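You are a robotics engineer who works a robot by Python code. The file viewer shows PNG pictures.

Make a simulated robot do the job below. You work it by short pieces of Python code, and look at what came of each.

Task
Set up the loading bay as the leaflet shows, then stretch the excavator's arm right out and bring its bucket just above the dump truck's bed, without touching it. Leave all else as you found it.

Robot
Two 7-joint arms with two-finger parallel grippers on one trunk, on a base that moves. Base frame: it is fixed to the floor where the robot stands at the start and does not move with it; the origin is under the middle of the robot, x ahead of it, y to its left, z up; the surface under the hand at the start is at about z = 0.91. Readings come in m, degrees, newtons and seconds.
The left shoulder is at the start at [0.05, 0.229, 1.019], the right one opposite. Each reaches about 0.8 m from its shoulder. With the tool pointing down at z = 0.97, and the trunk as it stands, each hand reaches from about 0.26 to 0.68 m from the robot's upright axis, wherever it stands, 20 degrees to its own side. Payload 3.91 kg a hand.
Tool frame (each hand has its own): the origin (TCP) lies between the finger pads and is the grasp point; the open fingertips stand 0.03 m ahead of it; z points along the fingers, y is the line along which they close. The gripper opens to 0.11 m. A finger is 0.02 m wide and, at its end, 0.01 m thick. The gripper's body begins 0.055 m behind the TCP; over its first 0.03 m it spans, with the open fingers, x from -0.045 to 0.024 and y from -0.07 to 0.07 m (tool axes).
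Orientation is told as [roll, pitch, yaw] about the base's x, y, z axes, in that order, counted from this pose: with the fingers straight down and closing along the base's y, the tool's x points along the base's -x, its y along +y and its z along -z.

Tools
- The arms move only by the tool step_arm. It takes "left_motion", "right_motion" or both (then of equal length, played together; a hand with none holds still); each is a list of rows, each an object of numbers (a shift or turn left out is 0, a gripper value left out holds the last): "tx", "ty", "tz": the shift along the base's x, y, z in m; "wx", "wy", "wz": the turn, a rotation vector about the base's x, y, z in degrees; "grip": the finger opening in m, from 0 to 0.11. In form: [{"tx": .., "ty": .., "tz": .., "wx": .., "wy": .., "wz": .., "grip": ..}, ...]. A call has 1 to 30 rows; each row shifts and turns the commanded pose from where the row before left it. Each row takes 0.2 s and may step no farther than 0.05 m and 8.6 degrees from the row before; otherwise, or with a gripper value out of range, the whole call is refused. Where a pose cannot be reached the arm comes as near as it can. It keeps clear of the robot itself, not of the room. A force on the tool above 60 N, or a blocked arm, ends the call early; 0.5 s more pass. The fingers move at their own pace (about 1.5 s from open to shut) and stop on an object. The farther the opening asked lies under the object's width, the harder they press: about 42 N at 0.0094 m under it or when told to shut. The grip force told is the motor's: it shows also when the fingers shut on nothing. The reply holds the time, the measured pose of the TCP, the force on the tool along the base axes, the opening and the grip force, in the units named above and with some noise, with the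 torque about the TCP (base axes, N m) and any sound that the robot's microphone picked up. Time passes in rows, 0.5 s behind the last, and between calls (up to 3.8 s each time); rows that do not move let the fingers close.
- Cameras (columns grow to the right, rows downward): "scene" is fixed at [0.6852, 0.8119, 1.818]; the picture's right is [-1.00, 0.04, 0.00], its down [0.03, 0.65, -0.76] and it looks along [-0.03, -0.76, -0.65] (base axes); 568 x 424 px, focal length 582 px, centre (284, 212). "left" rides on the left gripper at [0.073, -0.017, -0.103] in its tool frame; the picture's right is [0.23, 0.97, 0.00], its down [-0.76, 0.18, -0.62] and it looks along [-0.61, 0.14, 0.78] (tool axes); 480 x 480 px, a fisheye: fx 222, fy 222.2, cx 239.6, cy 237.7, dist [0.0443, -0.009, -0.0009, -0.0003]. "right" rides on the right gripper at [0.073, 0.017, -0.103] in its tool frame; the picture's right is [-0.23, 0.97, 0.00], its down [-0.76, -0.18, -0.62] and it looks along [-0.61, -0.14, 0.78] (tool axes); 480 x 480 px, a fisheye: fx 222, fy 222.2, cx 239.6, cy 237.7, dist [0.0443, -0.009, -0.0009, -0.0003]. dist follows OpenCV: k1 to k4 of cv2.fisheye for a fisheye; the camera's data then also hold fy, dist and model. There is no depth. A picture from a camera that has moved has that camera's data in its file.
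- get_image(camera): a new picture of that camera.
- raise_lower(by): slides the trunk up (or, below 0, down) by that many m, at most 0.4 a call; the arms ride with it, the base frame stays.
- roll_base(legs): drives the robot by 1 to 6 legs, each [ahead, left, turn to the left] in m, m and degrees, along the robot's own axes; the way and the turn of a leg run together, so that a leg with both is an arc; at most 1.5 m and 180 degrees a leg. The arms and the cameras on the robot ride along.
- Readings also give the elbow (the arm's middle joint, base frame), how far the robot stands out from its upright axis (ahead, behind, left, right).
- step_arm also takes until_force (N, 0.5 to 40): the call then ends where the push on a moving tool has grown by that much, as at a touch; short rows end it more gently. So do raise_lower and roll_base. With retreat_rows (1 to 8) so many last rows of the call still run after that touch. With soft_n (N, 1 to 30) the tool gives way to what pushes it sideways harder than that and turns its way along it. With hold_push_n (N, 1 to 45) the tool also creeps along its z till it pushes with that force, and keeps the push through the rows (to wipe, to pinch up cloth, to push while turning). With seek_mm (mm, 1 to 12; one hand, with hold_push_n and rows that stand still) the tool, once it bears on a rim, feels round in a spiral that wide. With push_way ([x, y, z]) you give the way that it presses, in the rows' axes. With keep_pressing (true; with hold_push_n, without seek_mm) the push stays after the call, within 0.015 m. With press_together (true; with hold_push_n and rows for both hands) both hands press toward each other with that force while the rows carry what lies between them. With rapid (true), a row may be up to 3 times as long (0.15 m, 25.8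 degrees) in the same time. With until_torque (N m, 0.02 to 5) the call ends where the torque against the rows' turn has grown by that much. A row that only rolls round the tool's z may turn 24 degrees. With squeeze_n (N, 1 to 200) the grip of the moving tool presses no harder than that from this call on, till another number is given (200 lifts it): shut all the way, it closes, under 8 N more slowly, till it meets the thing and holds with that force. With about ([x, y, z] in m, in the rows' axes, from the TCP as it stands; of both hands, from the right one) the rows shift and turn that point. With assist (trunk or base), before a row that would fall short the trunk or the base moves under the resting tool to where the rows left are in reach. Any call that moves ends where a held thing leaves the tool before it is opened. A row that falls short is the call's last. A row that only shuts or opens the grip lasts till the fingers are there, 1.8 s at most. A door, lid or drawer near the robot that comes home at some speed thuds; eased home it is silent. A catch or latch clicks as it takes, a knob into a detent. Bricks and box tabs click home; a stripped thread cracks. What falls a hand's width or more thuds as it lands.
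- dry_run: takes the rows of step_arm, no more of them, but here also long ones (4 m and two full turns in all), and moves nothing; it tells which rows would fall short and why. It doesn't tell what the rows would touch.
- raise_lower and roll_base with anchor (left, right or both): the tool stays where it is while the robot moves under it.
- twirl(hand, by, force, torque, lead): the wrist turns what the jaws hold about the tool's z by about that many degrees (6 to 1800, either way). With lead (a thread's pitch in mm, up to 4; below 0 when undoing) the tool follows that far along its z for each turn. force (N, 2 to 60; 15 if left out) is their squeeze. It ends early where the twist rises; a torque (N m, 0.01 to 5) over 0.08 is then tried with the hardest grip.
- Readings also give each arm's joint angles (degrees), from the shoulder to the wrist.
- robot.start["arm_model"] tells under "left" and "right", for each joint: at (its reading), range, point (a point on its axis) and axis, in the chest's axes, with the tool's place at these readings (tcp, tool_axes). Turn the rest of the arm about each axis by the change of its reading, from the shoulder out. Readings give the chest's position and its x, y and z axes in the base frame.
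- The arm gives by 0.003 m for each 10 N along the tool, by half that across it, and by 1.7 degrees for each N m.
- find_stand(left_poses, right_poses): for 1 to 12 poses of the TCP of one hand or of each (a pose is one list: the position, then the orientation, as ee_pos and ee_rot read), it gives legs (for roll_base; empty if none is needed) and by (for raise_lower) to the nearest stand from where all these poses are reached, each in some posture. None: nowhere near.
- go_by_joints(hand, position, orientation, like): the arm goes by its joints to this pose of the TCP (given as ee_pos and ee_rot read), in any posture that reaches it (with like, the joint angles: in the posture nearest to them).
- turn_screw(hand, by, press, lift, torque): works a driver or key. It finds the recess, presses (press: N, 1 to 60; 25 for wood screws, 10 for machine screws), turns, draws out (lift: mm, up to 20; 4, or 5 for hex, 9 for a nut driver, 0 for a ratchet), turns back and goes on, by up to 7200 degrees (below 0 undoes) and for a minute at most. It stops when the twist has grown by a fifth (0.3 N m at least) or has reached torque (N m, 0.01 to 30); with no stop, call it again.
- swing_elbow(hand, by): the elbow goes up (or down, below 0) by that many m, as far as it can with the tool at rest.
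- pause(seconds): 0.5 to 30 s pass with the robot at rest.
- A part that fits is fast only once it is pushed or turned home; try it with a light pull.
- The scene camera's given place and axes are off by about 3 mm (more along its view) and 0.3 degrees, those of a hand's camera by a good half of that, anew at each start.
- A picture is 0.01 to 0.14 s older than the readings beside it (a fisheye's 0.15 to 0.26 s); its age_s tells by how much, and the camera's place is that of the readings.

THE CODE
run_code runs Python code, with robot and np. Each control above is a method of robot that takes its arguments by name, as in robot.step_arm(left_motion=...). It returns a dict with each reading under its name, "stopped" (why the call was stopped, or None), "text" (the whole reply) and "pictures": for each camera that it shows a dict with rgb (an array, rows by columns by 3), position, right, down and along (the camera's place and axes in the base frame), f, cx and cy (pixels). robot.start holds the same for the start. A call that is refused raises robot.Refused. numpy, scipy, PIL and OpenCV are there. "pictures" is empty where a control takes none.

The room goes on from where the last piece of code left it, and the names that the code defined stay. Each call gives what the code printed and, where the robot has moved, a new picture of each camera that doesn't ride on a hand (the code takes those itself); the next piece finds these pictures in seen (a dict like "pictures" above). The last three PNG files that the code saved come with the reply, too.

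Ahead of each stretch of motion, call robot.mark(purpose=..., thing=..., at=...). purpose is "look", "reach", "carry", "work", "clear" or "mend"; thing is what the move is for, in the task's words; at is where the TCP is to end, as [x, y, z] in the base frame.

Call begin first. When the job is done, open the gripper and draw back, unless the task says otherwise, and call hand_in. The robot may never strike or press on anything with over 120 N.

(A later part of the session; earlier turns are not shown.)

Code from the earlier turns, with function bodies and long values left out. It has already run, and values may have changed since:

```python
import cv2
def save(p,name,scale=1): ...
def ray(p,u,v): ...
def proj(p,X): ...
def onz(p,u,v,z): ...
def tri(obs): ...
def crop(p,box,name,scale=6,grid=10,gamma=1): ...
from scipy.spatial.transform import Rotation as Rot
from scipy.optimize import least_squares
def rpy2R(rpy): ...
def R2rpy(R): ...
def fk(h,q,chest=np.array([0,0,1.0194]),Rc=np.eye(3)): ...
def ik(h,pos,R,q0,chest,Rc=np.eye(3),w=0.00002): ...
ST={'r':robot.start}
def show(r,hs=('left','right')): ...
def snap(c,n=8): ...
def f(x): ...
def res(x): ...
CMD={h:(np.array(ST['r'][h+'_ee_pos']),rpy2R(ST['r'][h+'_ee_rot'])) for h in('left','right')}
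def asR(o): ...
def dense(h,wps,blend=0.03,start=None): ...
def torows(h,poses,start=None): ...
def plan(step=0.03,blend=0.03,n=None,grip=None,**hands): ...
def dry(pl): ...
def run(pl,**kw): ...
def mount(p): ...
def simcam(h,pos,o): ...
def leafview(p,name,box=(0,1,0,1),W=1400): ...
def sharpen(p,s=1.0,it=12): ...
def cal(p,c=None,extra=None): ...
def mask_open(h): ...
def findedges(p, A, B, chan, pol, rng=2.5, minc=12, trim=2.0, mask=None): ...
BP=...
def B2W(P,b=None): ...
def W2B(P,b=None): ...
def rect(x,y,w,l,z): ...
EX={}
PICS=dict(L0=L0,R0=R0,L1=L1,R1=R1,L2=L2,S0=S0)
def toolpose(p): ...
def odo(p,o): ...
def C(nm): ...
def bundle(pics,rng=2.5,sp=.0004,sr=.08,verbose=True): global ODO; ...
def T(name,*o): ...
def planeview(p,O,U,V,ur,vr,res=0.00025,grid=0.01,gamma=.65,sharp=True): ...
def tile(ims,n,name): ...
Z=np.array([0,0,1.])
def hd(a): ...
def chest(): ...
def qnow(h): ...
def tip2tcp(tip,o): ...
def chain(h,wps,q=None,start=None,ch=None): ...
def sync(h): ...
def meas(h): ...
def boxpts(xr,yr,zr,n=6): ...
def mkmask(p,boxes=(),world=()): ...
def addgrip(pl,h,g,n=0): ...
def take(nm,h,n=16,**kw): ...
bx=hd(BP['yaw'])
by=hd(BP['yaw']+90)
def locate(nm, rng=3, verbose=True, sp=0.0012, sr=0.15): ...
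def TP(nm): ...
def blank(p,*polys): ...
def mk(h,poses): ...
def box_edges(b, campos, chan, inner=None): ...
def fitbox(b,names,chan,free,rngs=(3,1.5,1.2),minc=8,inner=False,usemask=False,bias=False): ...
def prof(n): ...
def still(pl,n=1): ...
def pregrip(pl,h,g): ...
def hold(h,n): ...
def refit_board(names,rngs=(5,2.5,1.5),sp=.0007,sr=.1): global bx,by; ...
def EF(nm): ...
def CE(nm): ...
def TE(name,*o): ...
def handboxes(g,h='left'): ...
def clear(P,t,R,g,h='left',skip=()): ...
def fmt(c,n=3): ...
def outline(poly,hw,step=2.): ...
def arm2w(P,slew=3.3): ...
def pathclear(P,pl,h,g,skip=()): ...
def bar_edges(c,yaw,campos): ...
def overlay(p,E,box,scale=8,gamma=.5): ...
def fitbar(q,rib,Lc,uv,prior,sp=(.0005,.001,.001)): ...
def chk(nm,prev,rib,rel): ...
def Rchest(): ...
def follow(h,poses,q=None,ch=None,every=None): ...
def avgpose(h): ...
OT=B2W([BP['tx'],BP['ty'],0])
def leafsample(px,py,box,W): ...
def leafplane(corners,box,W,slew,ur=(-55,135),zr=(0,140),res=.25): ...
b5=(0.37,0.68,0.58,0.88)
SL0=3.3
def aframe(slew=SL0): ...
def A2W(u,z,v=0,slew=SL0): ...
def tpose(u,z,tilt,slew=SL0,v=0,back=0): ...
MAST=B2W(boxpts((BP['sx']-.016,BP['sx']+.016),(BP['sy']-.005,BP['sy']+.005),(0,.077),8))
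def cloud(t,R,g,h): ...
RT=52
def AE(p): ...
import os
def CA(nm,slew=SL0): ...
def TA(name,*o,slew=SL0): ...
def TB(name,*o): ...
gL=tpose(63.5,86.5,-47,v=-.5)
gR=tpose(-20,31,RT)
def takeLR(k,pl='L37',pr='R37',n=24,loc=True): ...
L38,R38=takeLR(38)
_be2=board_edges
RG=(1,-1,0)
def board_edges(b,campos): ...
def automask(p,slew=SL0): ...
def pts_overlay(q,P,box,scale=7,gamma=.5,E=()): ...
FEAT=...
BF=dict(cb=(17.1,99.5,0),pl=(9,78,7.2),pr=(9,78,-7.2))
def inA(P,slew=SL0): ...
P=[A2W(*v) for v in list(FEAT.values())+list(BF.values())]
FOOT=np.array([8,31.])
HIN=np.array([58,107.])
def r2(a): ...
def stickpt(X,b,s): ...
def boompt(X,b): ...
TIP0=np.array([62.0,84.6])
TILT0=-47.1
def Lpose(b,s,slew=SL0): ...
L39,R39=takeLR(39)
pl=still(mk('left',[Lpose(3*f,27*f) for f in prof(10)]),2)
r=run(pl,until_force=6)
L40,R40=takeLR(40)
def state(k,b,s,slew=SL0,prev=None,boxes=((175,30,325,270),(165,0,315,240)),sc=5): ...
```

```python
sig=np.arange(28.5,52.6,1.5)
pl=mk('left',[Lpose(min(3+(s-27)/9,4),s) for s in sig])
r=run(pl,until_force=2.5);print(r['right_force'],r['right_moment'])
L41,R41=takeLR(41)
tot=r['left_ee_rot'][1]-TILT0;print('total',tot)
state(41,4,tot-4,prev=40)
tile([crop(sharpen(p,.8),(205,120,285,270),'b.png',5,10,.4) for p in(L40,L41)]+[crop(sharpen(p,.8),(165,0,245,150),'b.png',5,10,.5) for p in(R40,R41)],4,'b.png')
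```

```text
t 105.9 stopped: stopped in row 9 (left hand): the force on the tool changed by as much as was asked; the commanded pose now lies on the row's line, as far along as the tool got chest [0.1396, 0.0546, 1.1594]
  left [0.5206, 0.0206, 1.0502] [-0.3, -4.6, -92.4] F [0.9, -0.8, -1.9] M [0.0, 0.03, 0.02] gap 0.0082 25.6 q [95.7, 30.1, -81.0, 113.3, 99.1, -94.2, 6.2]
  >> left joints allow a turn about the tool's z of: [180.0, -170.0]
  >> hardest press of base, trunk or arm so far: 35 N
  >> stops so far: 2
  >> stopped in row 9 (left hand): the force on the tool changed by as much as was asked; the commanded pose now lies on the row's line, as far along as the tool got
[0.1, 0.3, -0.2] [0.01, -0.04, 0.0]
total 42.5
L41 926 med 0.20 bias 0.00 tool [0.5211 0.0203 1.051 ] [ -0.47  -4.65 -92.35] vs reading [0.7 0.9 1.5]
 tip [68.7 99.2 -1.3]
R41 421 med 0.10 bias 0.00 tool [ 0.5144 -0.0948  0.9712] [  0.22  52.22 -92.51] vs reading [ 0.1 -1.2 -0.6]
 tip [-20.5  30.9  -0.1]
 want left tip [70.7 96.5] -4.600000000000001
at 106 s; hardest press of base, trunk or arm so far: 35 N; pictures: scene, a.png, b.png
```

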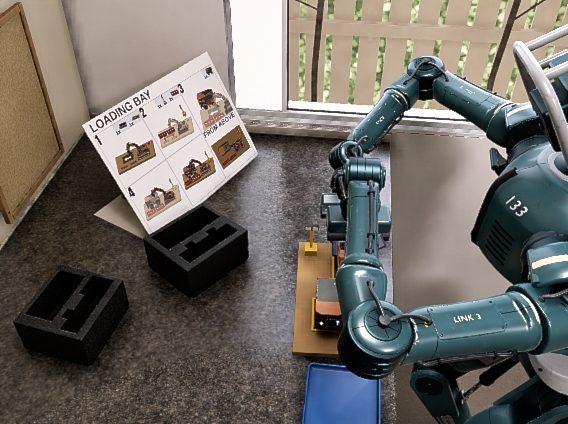

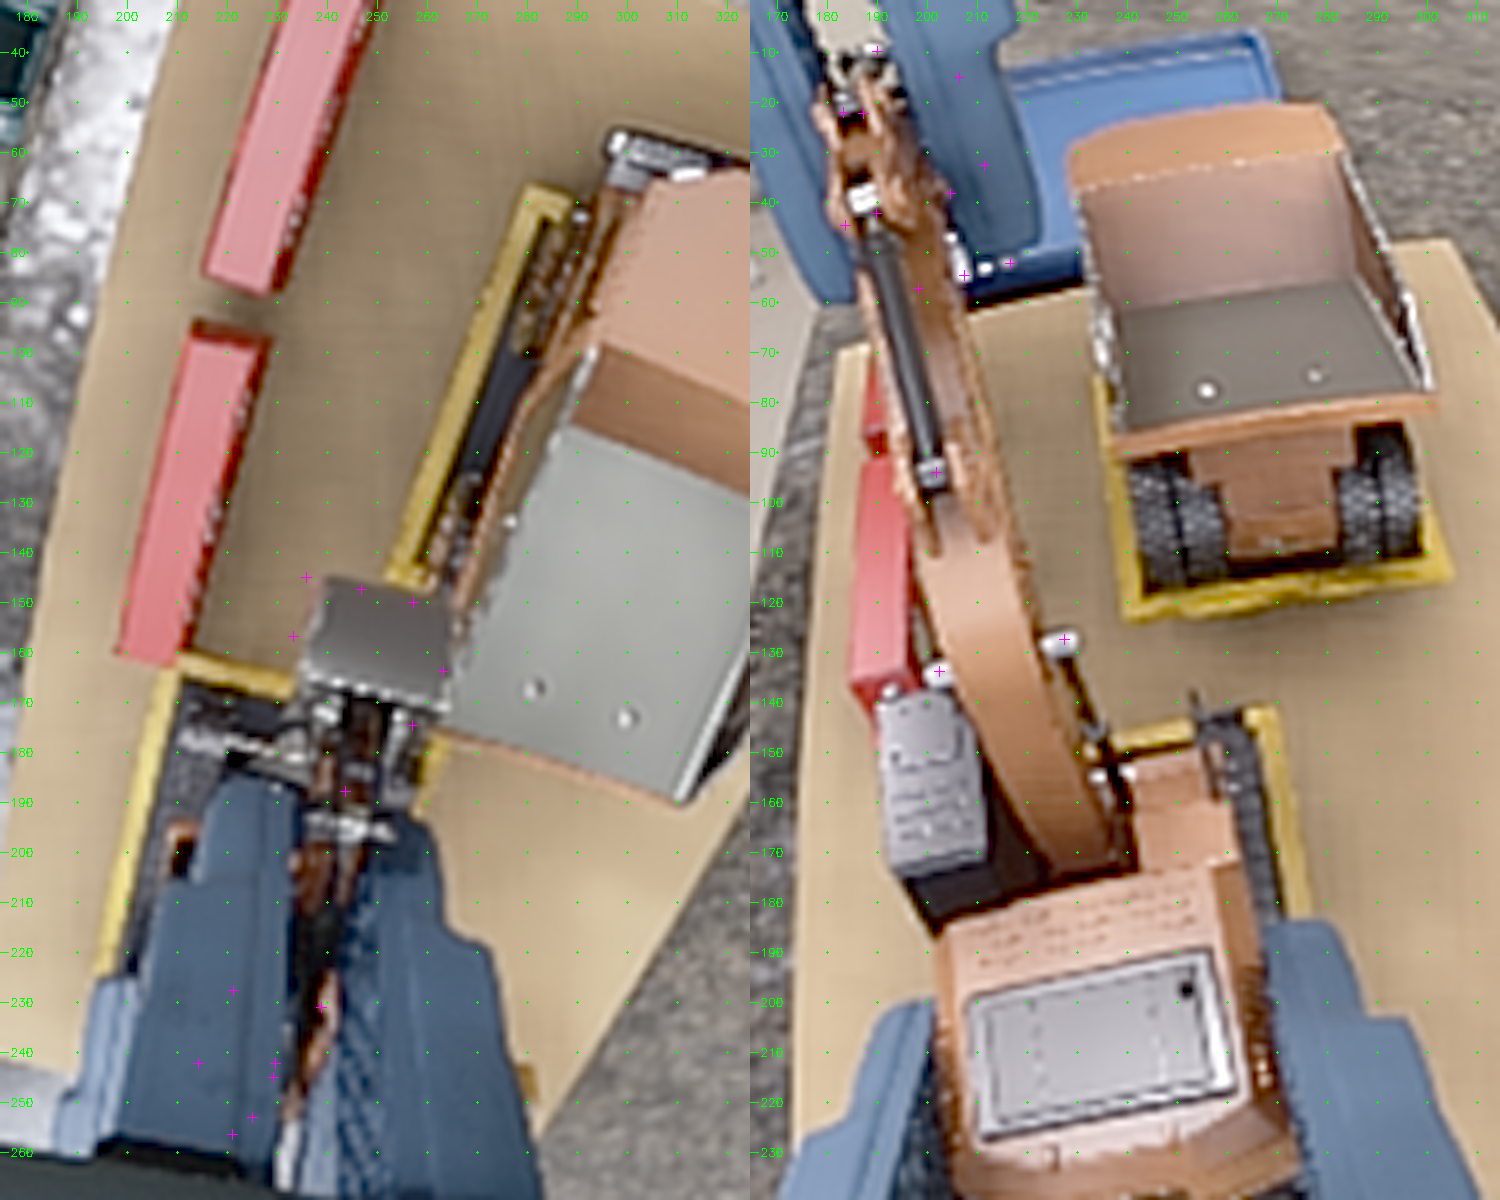

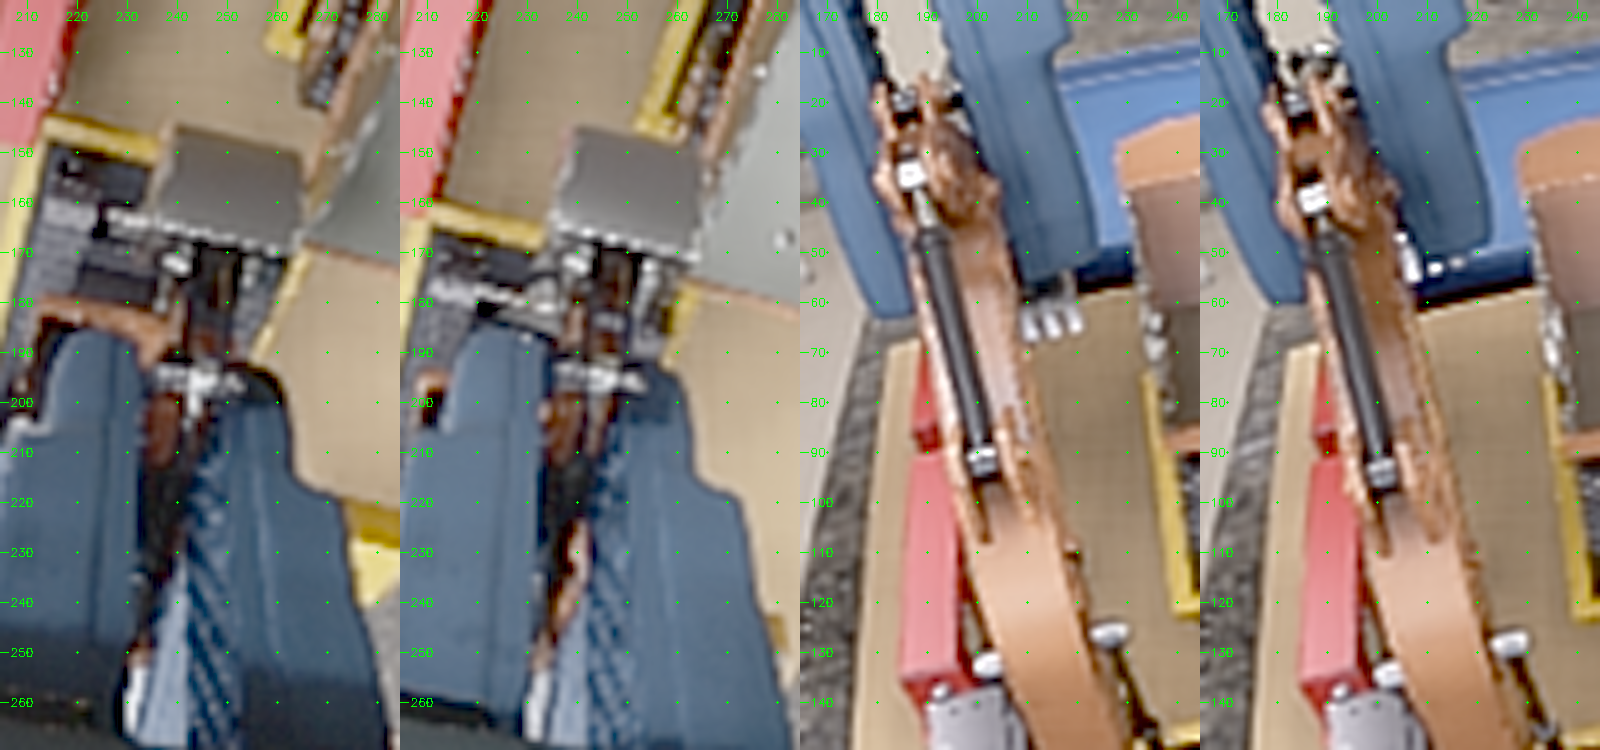

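```python
OBS={38:dict(eye=(186.3,23),cb=(201.3,87.7),pl=(202.3,128.8),pr=(225.8,122.7),tM=(218,98.3),tR=(227.5,95.5)),
40:dict(eye=(186.7,34),cb=(201,91.7),pl=(201.8,132.3),pr=(226.3,126),tM=(210.8,67.7),tR=(219.8,65.5)),
41:dict(eye=(187.3,39.3),cb=(200.8,94.3),pl=(201.7,134.3),pr=(226.3,128),tM=(207.3,55.7),tR=(216.3,53))}
qR=CA('R38')
def Lrel(k):
    # left tool pose in the frame of the body that the right hand holds
    t0,R0=TP('R38');t1,R1=TP('R%d'%k);t,R=TP('L%d'%k)
    yaw=R2rpy(R0)[2]-R2rpy(R1)[2];M=Rot.from_euler('z',yaw,degrees=True).as_matrix()
    a0,a1=t0+.03*R0[:,2],t1+.03*R1[:,2];X=M@(t+.03*R[:,2]-a1)+a0;X[2]=(t+.03*R[:,2])[2]
    return inA(X),R2rpy(R)[1]
def fitkin():
    global FOOT,HIN,TIP0
    ks=[k for k in OBS if k!=38]
    def res(x):
        global FOOT,HIN,TIP0
        FOOT,HIN,TIP0=x[0:2],x[2:4],x[4:6];r=[(FOOT-[8,31])/5,(HIN-[58,107])/1.,(TIP0-Lrel(38)[0][:2])/1.2]
        for j,k in enumerate(ks):
            b,s=x[6+2*j:8+2*j]
            for f,uv in OBS[k].items():
                v=FEAT.get(f,BF.get(f));X=np.r_[stickpt(v,b,s) if f in FEAT else boompt(v,b),v[2]]/1000
                r.append(((proj(qR,X)-proj(qR,np.array(v)/1000))-(np.array(uv)-OBS[38][f]))/[1,.4])
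            tp,tl=Lrel(k);r+=[(stickpt(TIP0,b,s)-tp[:2])/.6,[(TILT0+b+s-tl)/.4]]
        return np.concatenate(r)
    s=least_squares(res,np.r_[8,31,58,107,62,86,np.tile([3,30],len(ks))]);res(s.x)
    print('foot',FOOT,'hinge',HIN,'tip0',TIP0,'max res',abs(s.fun).max().round(1));out={k:s.x[6+2*j:8+2*j] for j,k in enumerate(ks)};print(out);return out
J=fitkin()
BK=np.array([(67.1,48.6),(75,51.3),(82,53),(88,57),(92,63),(92.7,70.3),(76.2,71)])
def floorz(y): return np.where(y<8,52.4-(y+45)*0.185,42.6+(y-8)*1.55)
def bucket(b,s,slew):
    P=np.array([A2W(*stickpt(x,b,s),v,slew) for x in BK for v in(-9,9)]);return (W2B(P)-[BP['tx'],BP['ty'],0])*1000
for b in(5.5,0,-3,-5,-6,-7,-8):
    P=bucket(b,37,-22);print(b,'gap',(P[:,2]-floorz(P[:,1])).min().round(1),'low',P[:,2].min().round(1),'x',P[:,0].min().round(1),P[:,0].max().round(1),'y',P[:,1].min().round(1),P[:,1].max().round(1),'hinge',boompt(HIN,b).round(1),'bhinge',stickpt((79,76),b,37).round(1))
```

```text
foot [ 2.0305 33.7061] hinge [ 57.5575 106.7556] tip0 [62.735  84.8621] max res 3.2
{40: array([ 3.887, 25.929]), 41: array([ 5.9843, 35.1821])}
5.5 gap 26.0 low 76.3 x -14.7 8.8 y -41.8 -18.2 hinge [ 50.3 111.7] bhinge [ 86.9 103.6]
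0 gap 17.3 low 67.1 x -12.6 10.8 y -36.4 -13.1 hinge [ 57.6 106.8] bhinge [93.2 95.1]
-3 gap 12.4 low 61.9 x -11.5 11.8 y -33.8 -10.8 hinge [ 61.3 103.7] bhinge [96.3 90.2]
-5 gap 9.0 low 58.4 x -10.9 12.4 y -32.2 -9.1 hinge [ 63.7 101.6] bhinge [98.2 86.9]
-6 gap 7.4 low 56.6 x -10.6 12.7 y -31.5 -8.4 hinge [ 64.9 100.6] bhinge [99.1 85.2]
-7 gap 5.7 low 54.9 x -10.3 13.0 y -30.8 -7.6 hinge [66.  99.4] bhinge [100.   83.5]
-8 gap 3.9 low 53.1 x -10.0 13.3 y -30.1 -6.9 hinge [67.2 98.3] bhinge [100.8  81.8]
at 106 s; hardest press of base, trunk or arm so far: 35 N; pictures: none, as the robot has not moved
```

```python
def rotabout(pose,c,axis,deg):
    M=Rot.from_rotvec(np.radians(deg)*np.asarray(axis)).as_matrix();return c+M@(pose[0]-c),M@pose[1]
CMD['left']=TP('L41');ax=hd(aframe()[1]-90);Hw=A2W(*(boompt(HIN,6)+[.6,0]))
pl=still(mk('left',[rotabout(CMD['left'],Hw,ax,a) for a in(1,2,3,4)]),3)
r=run(pl,until_force=5);print(r['right_force'],r['right_moment'],r.get('left_mean force'),r.get('right_mean force'))
L42,R42=takeLR(42)
state(42,6,36,prev=41)
tile([crop(sharpen(p,.8),(205,120,285,270),'b.png',5,10,.4) for p in(L41,L42)],2,'b.png')
tile([crop(sharpen(p,.8),(172,5,232,140),'c.png',8,10,.55) for p in(R41,R42)],2,'c.png')
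```

```text
t 107.5 stopped: None chest [0.1396, 0.0547, 1.1594]
  left [0.5202, 0.0184, 1.0517] [-0.3, -0.1, -92.5] F [-0.3, -2.9, -3.1] M [-0.06, -0.04, 0.0] gap 0.0082 25.5 q [97.0, 27.2, -82.3, 111.0, 100.1, -97.7, 6.8]
  >> left joints allow a turn about the tool's z of: [180.0, -170.0]
  >> hardest press of base, trunk or arm so far: 35 N
  >> stops so far: 2
  err mm [-0.5 -1.1 -0.8] deg [ 0.32 -0.26  0.01]
[0.8, 2.5, 2.4] [0.12, 0.0, -0.03] [-0.15, -3.28, -3.24] [0.16, 3.27, 2.49]
L42 963 med 0.19 bias 0.00 tool [0.5209 0.0187 1.0523] [ -0.51  -0.2  -92.34] vs reading [0.3 0.8 0.6]
 tip [ 69.4 100.4  -1.1]
R42 397 med 0.10 bias 0.00 tool [ 0.5144 -0.0941  0.972 ] [  0.16  52.5  -92.5 ] vs reading [ 0.8 -1.9 -0.9]
 tip [-19.6  31.8  -0.1]
 want left tip [68.1 99.4] -5.100000000000001
at 108 s; hardest press of base, trunk or arm so far: 35 N; pictures: scene, a.png, b.png, c.png
```

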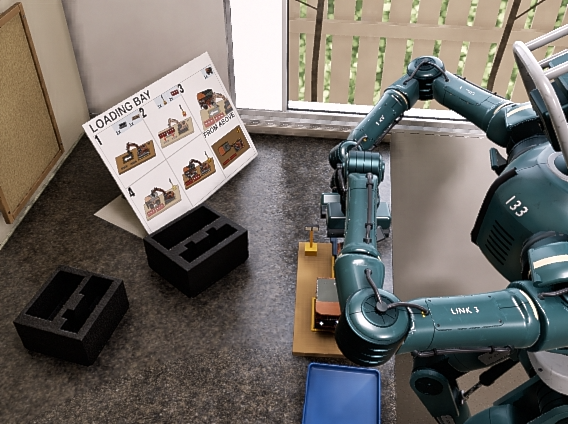

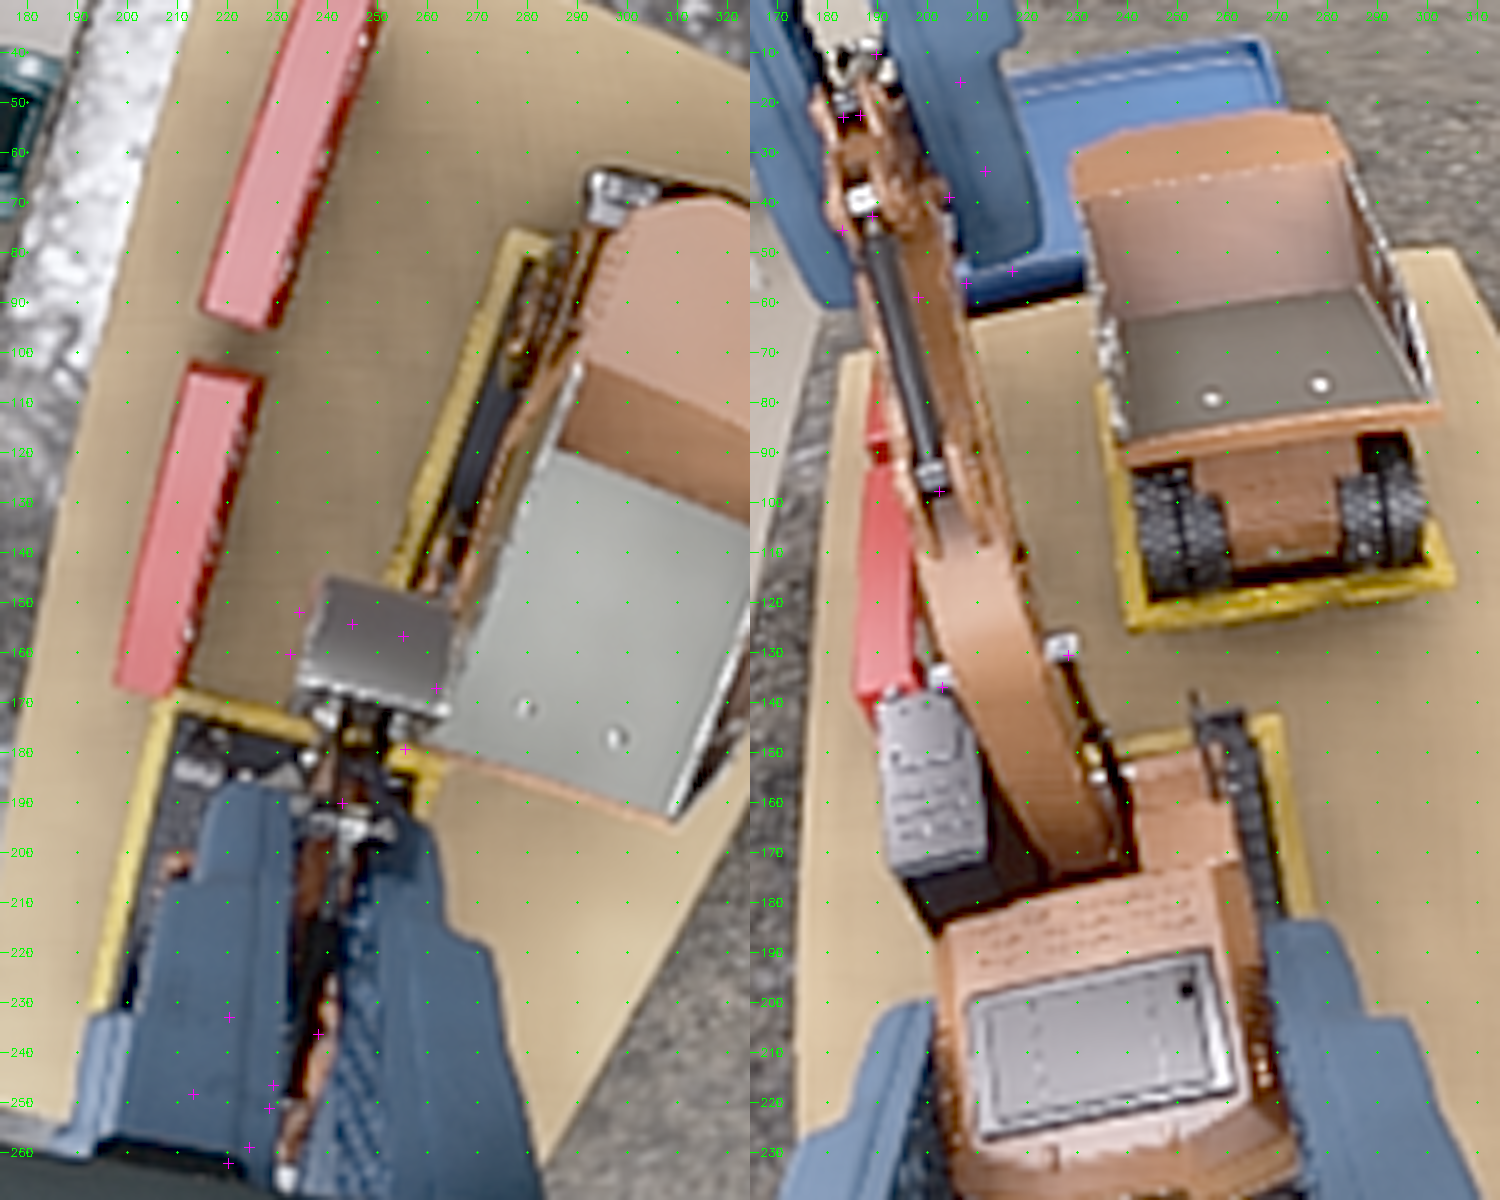

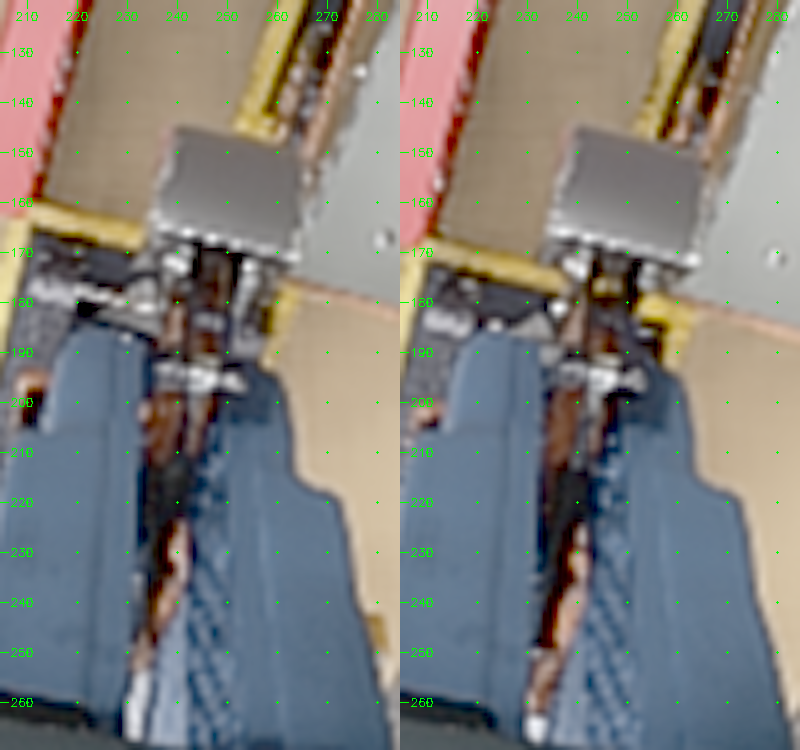

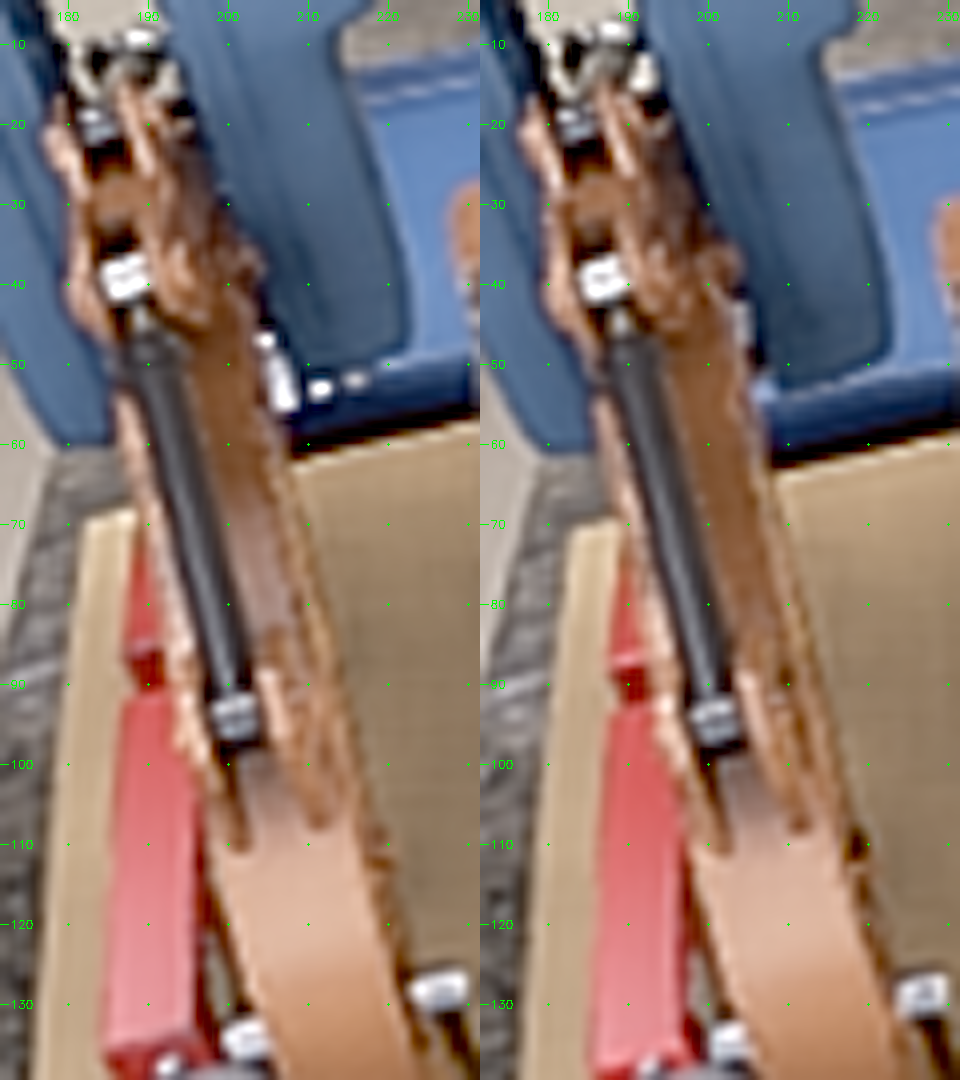

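```python
R42b=take('R42b','right',40);L42b=take('L42b','left',40)
tile([crop(sharpen(p,.7,8),(196,32,228,72),'c.png',16,5,.5) for p in(R40,R41,R42b)],3,'c.png')
tile([crop(sharpen(p,.7,8),(226,138,272,210),'b.png',8,10,.45) for p in(L39,L40,L41,L42b)],4,'b.png')
tile([crop(sharpen(p,.7,8),(216,200,262,272),'a.png',8,10,.45) for p in(L39,L40,L41,L42b)],4,'a.png')
```

```text
at 108 s; hardest press of base, trunk or arm so far: 35 N; pictures: c.png, b.png, a.png
```

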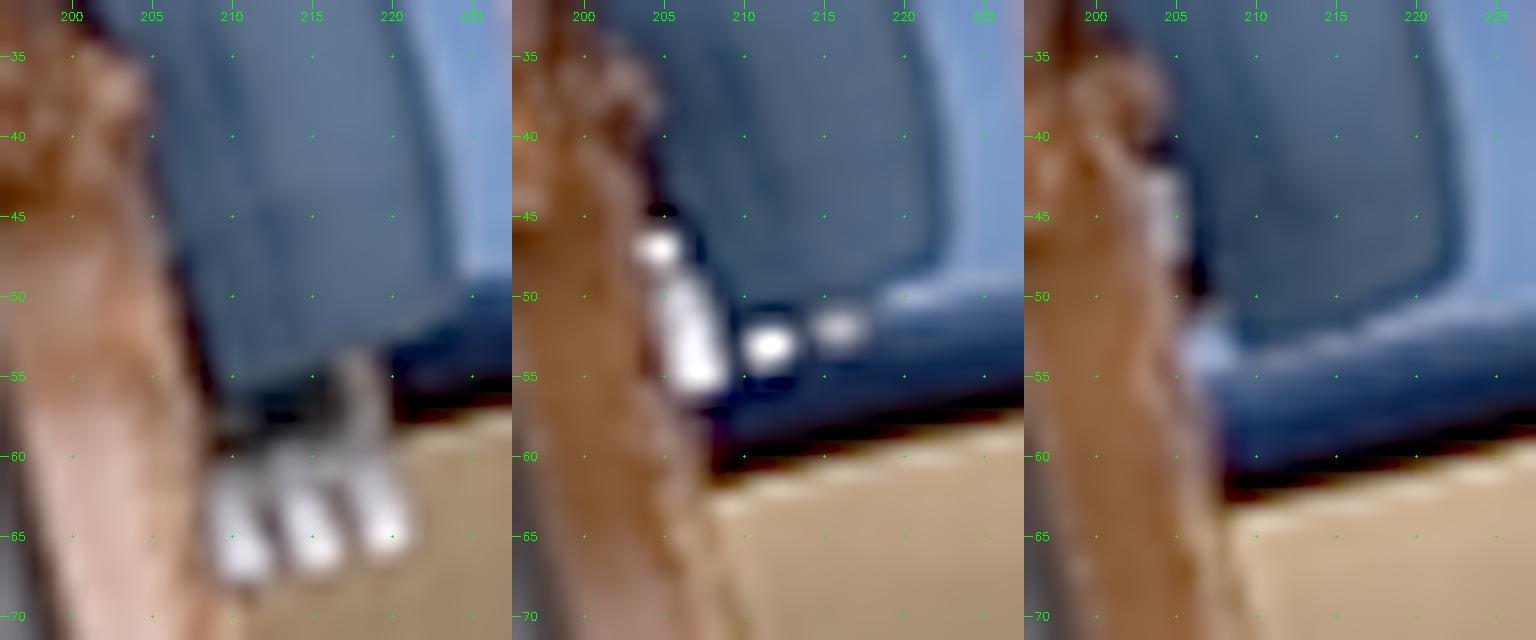

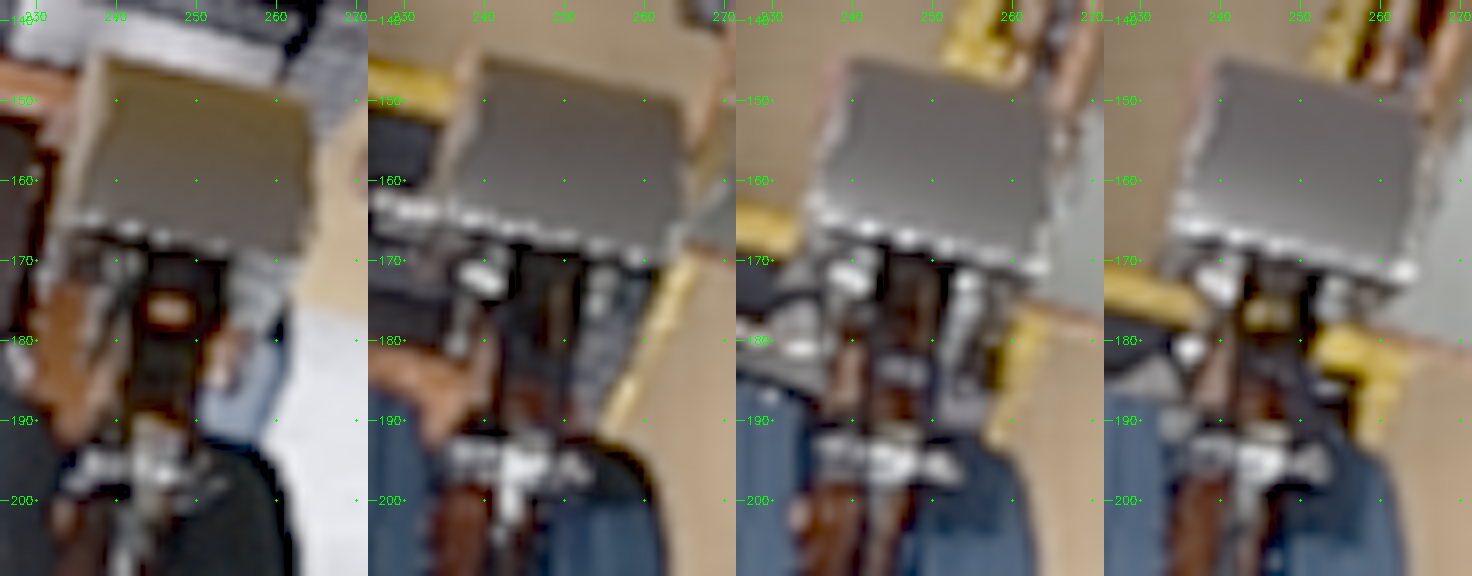

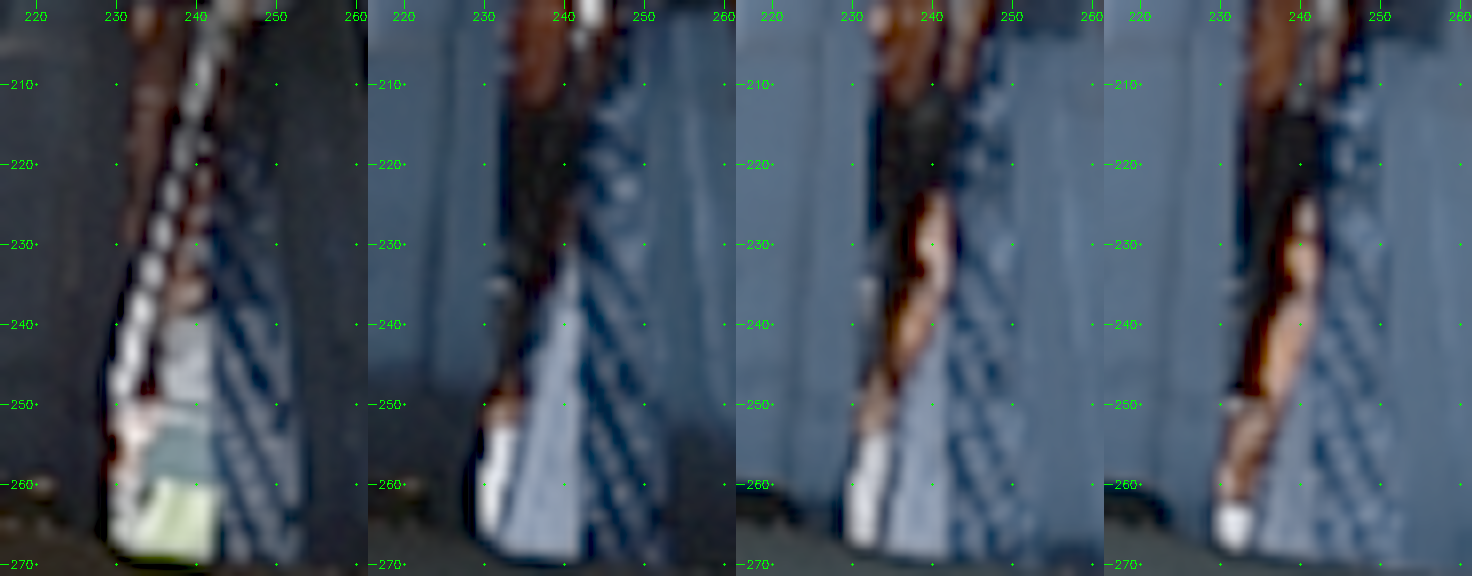

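```python
FOOT=np.array([4,33.]);HIN=np.array([57.8,106.9]);BH=np.array([79,76.])
def buckpt(X,b,s,g): return stickpt(BH+r2(g)@(np.array(X[:2],float)-BH),b,s)
def leafproj(corners,P):
    Bc=np.array([(-85,150,1),(-85,-150,1),(85,-150,1),(85,150,1)],float);M=np.linalg.lstsq(Bc,np.array(corners,float),rcond=None)[0]
    s=np.hypot(M[0,0],M[1,0]);sv=np.hypot(M[0,1],M[1,1]);kz=-np.sqrt(max(s*s-sv*sv,0)) if sv<.9*s else 0
    B=W2B(P)*1000;return np.c_[B[:,:2],np.ones(len(B))]@M+np.c_[0*B[:,2],kz*B[:,2]]
ims=[]
for corners,box,W,win in(([(54,645),(1187,757),(1320,432),(190,318)],b5,1400,(440,110,900,400)),([(10,818),(1273,818),(1273,115),(10,115)],(0.69,1.0,0.6,0.9),1400,(360,260,820,550))):
    for dr in(0,1):
        sc=1.6;px,py=np.meshgrid(np.arange(win[0],win[2],1/sc),np.arange(win[1],win[3],1/sc));a=leafsample(px,py,box,W);a=(255*(a/255)**.6).astype(np.uint8).copy()
        if dr:
            b,s=-7,36
            def dw(P,c,closed=True):
                uv=(leafproj(corners,np.array(P))-win[:2])*sc;cv2.polylines(a,[np.int32(uv)],closed,c,1,cv2.LINE_AA)
                for x in uv:cv2.circle(a,tuple(int(i) for i in x),2,c,-1)
            for v in(-9,9):dw([A2W(*stickpt(x,b,s),v,-22) for x in BK],(0,255,255))
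            dw([A2W(*boompt(BF['cb'],b),0,-22)]+[A2W(*stickpt(FEAT[k],b,s),0,-22) for k in('eye','bc','link')],(0,255,0),False)
            dw([A2W(*boompt(x,b),5,-22) for x in(FOOT,BF['pl'],HIN)]+[A2W(*stickpt(BH,b,s),4,-22)],(255,255,0),False)
        ims.append(a)
tile(ims,2,'a.png')
CMD['left']=TP('L42');CMD['right']=TP('R42')
Hw=A2W(*(boompt(HIN,6)+[1,.5]));l1=rotabout(CMD['left'],Hw,ax,-3.5);r1=(CMD['right'][0]-Z*.0008,CMD['right'][1])
# true poses once relaxed
dl=np.array([0,0,0.]);dr_=TP('R38')[0]-TP('R42')[0]
AX=A2W(-1,0);SL1=-22.
fs=prof(11)
pl=dict(**mk('left',[l1]+[rotabout(l1,AX,Z,(SL1-SL0)*f) for f in fs]),**mk('right',[r1]+[rotabout(r1,AX-dr_*.8,Z,(SL1-SL0)*f) for f in fs]))
dry(pl);follow('right',pl['right'][1],every=4);follow('left',pl['left'][1]);
```

```text
12 rows; every row is in reach
   0 [ 0.514 -0.094  0.971] [  94.   47. -109.  109.  -42.   41.  -69.] 0.0 0.0 elbow [ 0.3  -0.44  1.17]
   4 [ 0.507 -0.093  0.971] [  99.   50. -115.  116.  -48.   30.  -58.] 0.0 0.0 elbow [ 0.28 -0.45  1.18]
   8 [ 0.499 -0.09   0.971] [ 112.   47. -132.  125.  -56.   11.  -39.] 0.0 0.0 elbow [ 0.28 -0.44  1.23]
   11 [ 0.496 -0.089  0.971] [ 120.   42. -141.  128.  -55.    1.  -35.] 0.0 0.0 elbow [ 0.29 -0.42  1.27]
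   11 [0.551 0.011 1.051] [ 95.  27. -80. 104.  99. -97. -25.] 0.0 0.0 elbow [0.55 0.32 1.19]
at 108 s; hardest press of base, trunk or arm so far: 35 N; pictures: scene, a.png
```

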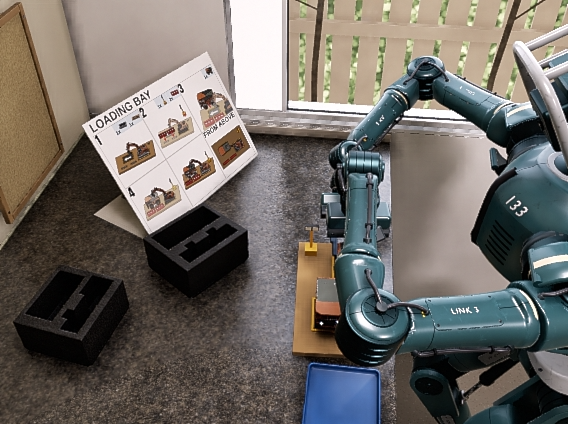

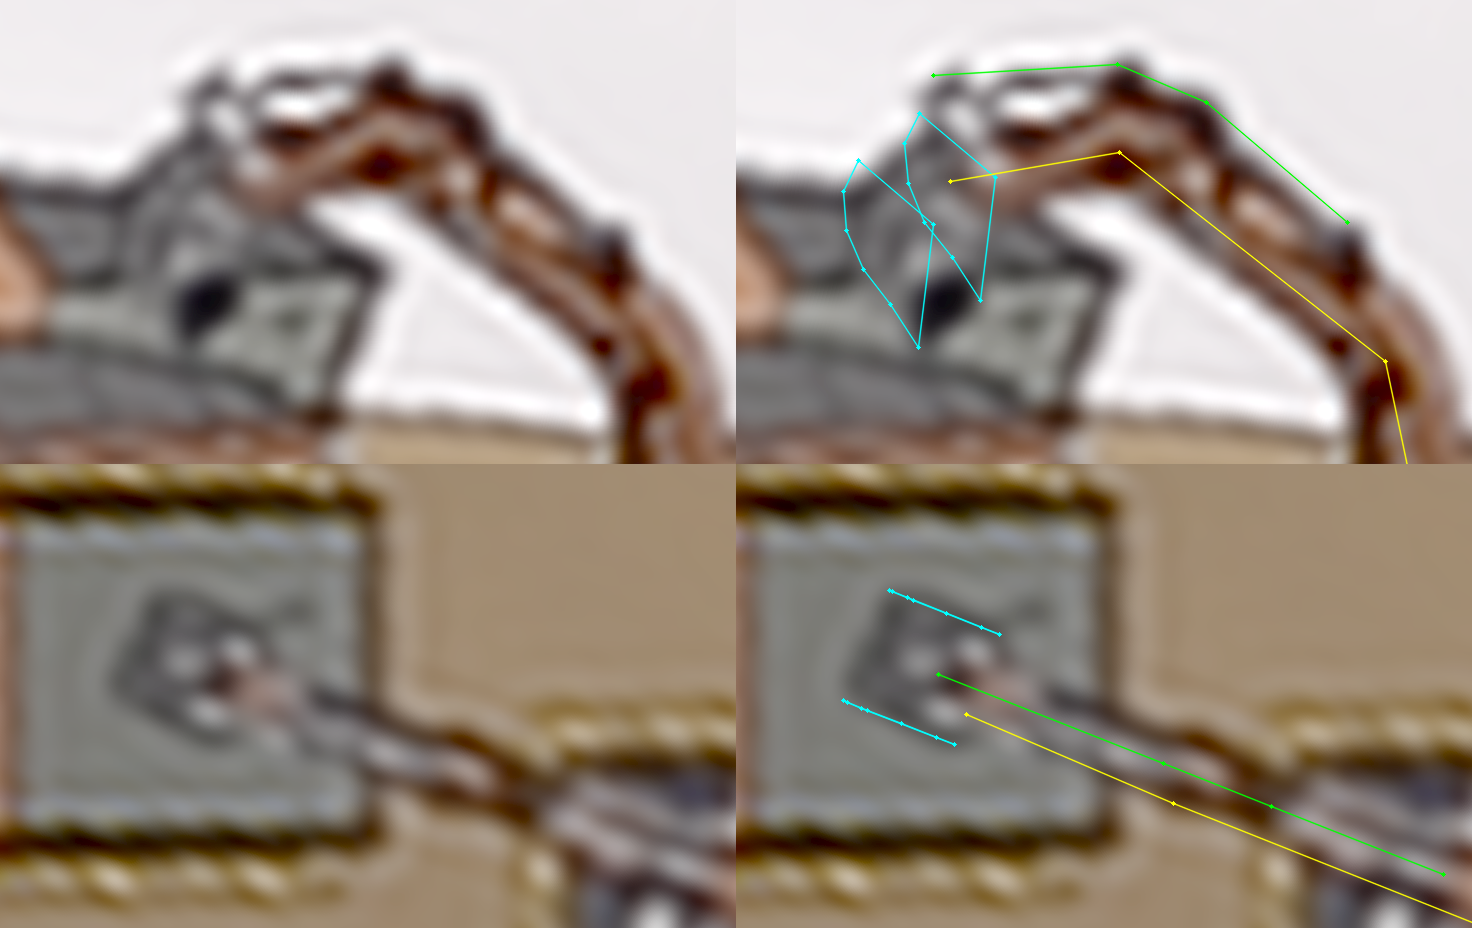

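```python
ua=hd(aframe()[1])
pl=dict(**mk('left',[l1]+[rotabout(l1,AX-ua*.0007,Z,(SL1-SL0)*f) for f in fs]),**mk('right',[r1]+[rotabout(r1,AX-dr_*.8,Z,(SL1-SL0)*f) for f in fs]))
robot.mark(purpose='work',thing="excavator's top and arm",at=list(pl['left'][1][-1][0]))
r=run(still(pl,3),until_force=10);print(r.get('left_mean force'),r.get('right_mean force'),r['right_elbow'])
L43,R43=takeLR(43)
sl=r['right_ee_rot'][2]-(BP['yaw']-90);print('slew',sl)
state(43,6,36,sl,prev=42,boxes=((165,50,315,290),(165,0,315,240)))
save(L43,'l.png',2);save(R43,'r.png',2)
```

```text
t 110.7 stopped: None chest [0.1395, 0.0547, 1.1594]
  left [0.5497, 0.012, 1.0501] [-0.3, -3.6, -118.0] F [-0.9, -1.5, -2.6] M [-0.01, 0.08, -0.02] gap 0.0082 25.7 q [93.9, 27.5, -79.9, 105.0, 98.3, -97.4, -25.0]
  right [0.4966, -0.0871, 0.9717] [0.2, 52.6, -118.0] F [1.4, 2.3, 3.1] M [0.06, -0.06, 0.0] gap 0.0431 20.5 q [120.1, 41.3, -141.5, 127.7, -61.6, 0.5, -27.9]
  >> left joints allow a turn about the tool's z of: [140.0, -200.0]
  >> right joints allow a turn about the tool's z of: [360.0, -240.0]
  >> hardest press of base, trunk or arm so far: 35 N
  >> stops so far: 2
  err mm [-2.   0.8 -0.3] deg [-0.15 -0.13 -0.32]
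  err mm [-0.4  1.9 -0.9] deg [-0.04 -0.01 -0.04]
[-1.02, -1.31, -2.48] [1.23, 1.21, 3.36] [0.2917, -0.423, 1.2664]
slew -22.134082631246855
L43 867 med 0.19 bias 0.00 tool [0.5509 0.0125 1.0501] [  -0.28   -3.77 -117.9 ] vs reading [ 1.6  0.8 -0.7]
 tip [70.  98.2 -0.7]
R43 565 med 0.15 bias 0.00 tool [ 0.496  -0.0899  0.9708] [   0.39   52.69 -117.67] vs reading [ 0.4 -2.8  0.5]
 tip [-20.3  30.7  -0.5]
 want left tip [68.2 99. ] -5.100000000000001
at 111 s; hardest press of base, trunk or arm so far: 35 N; pictures: scene, a.png, l.png, r.png
```

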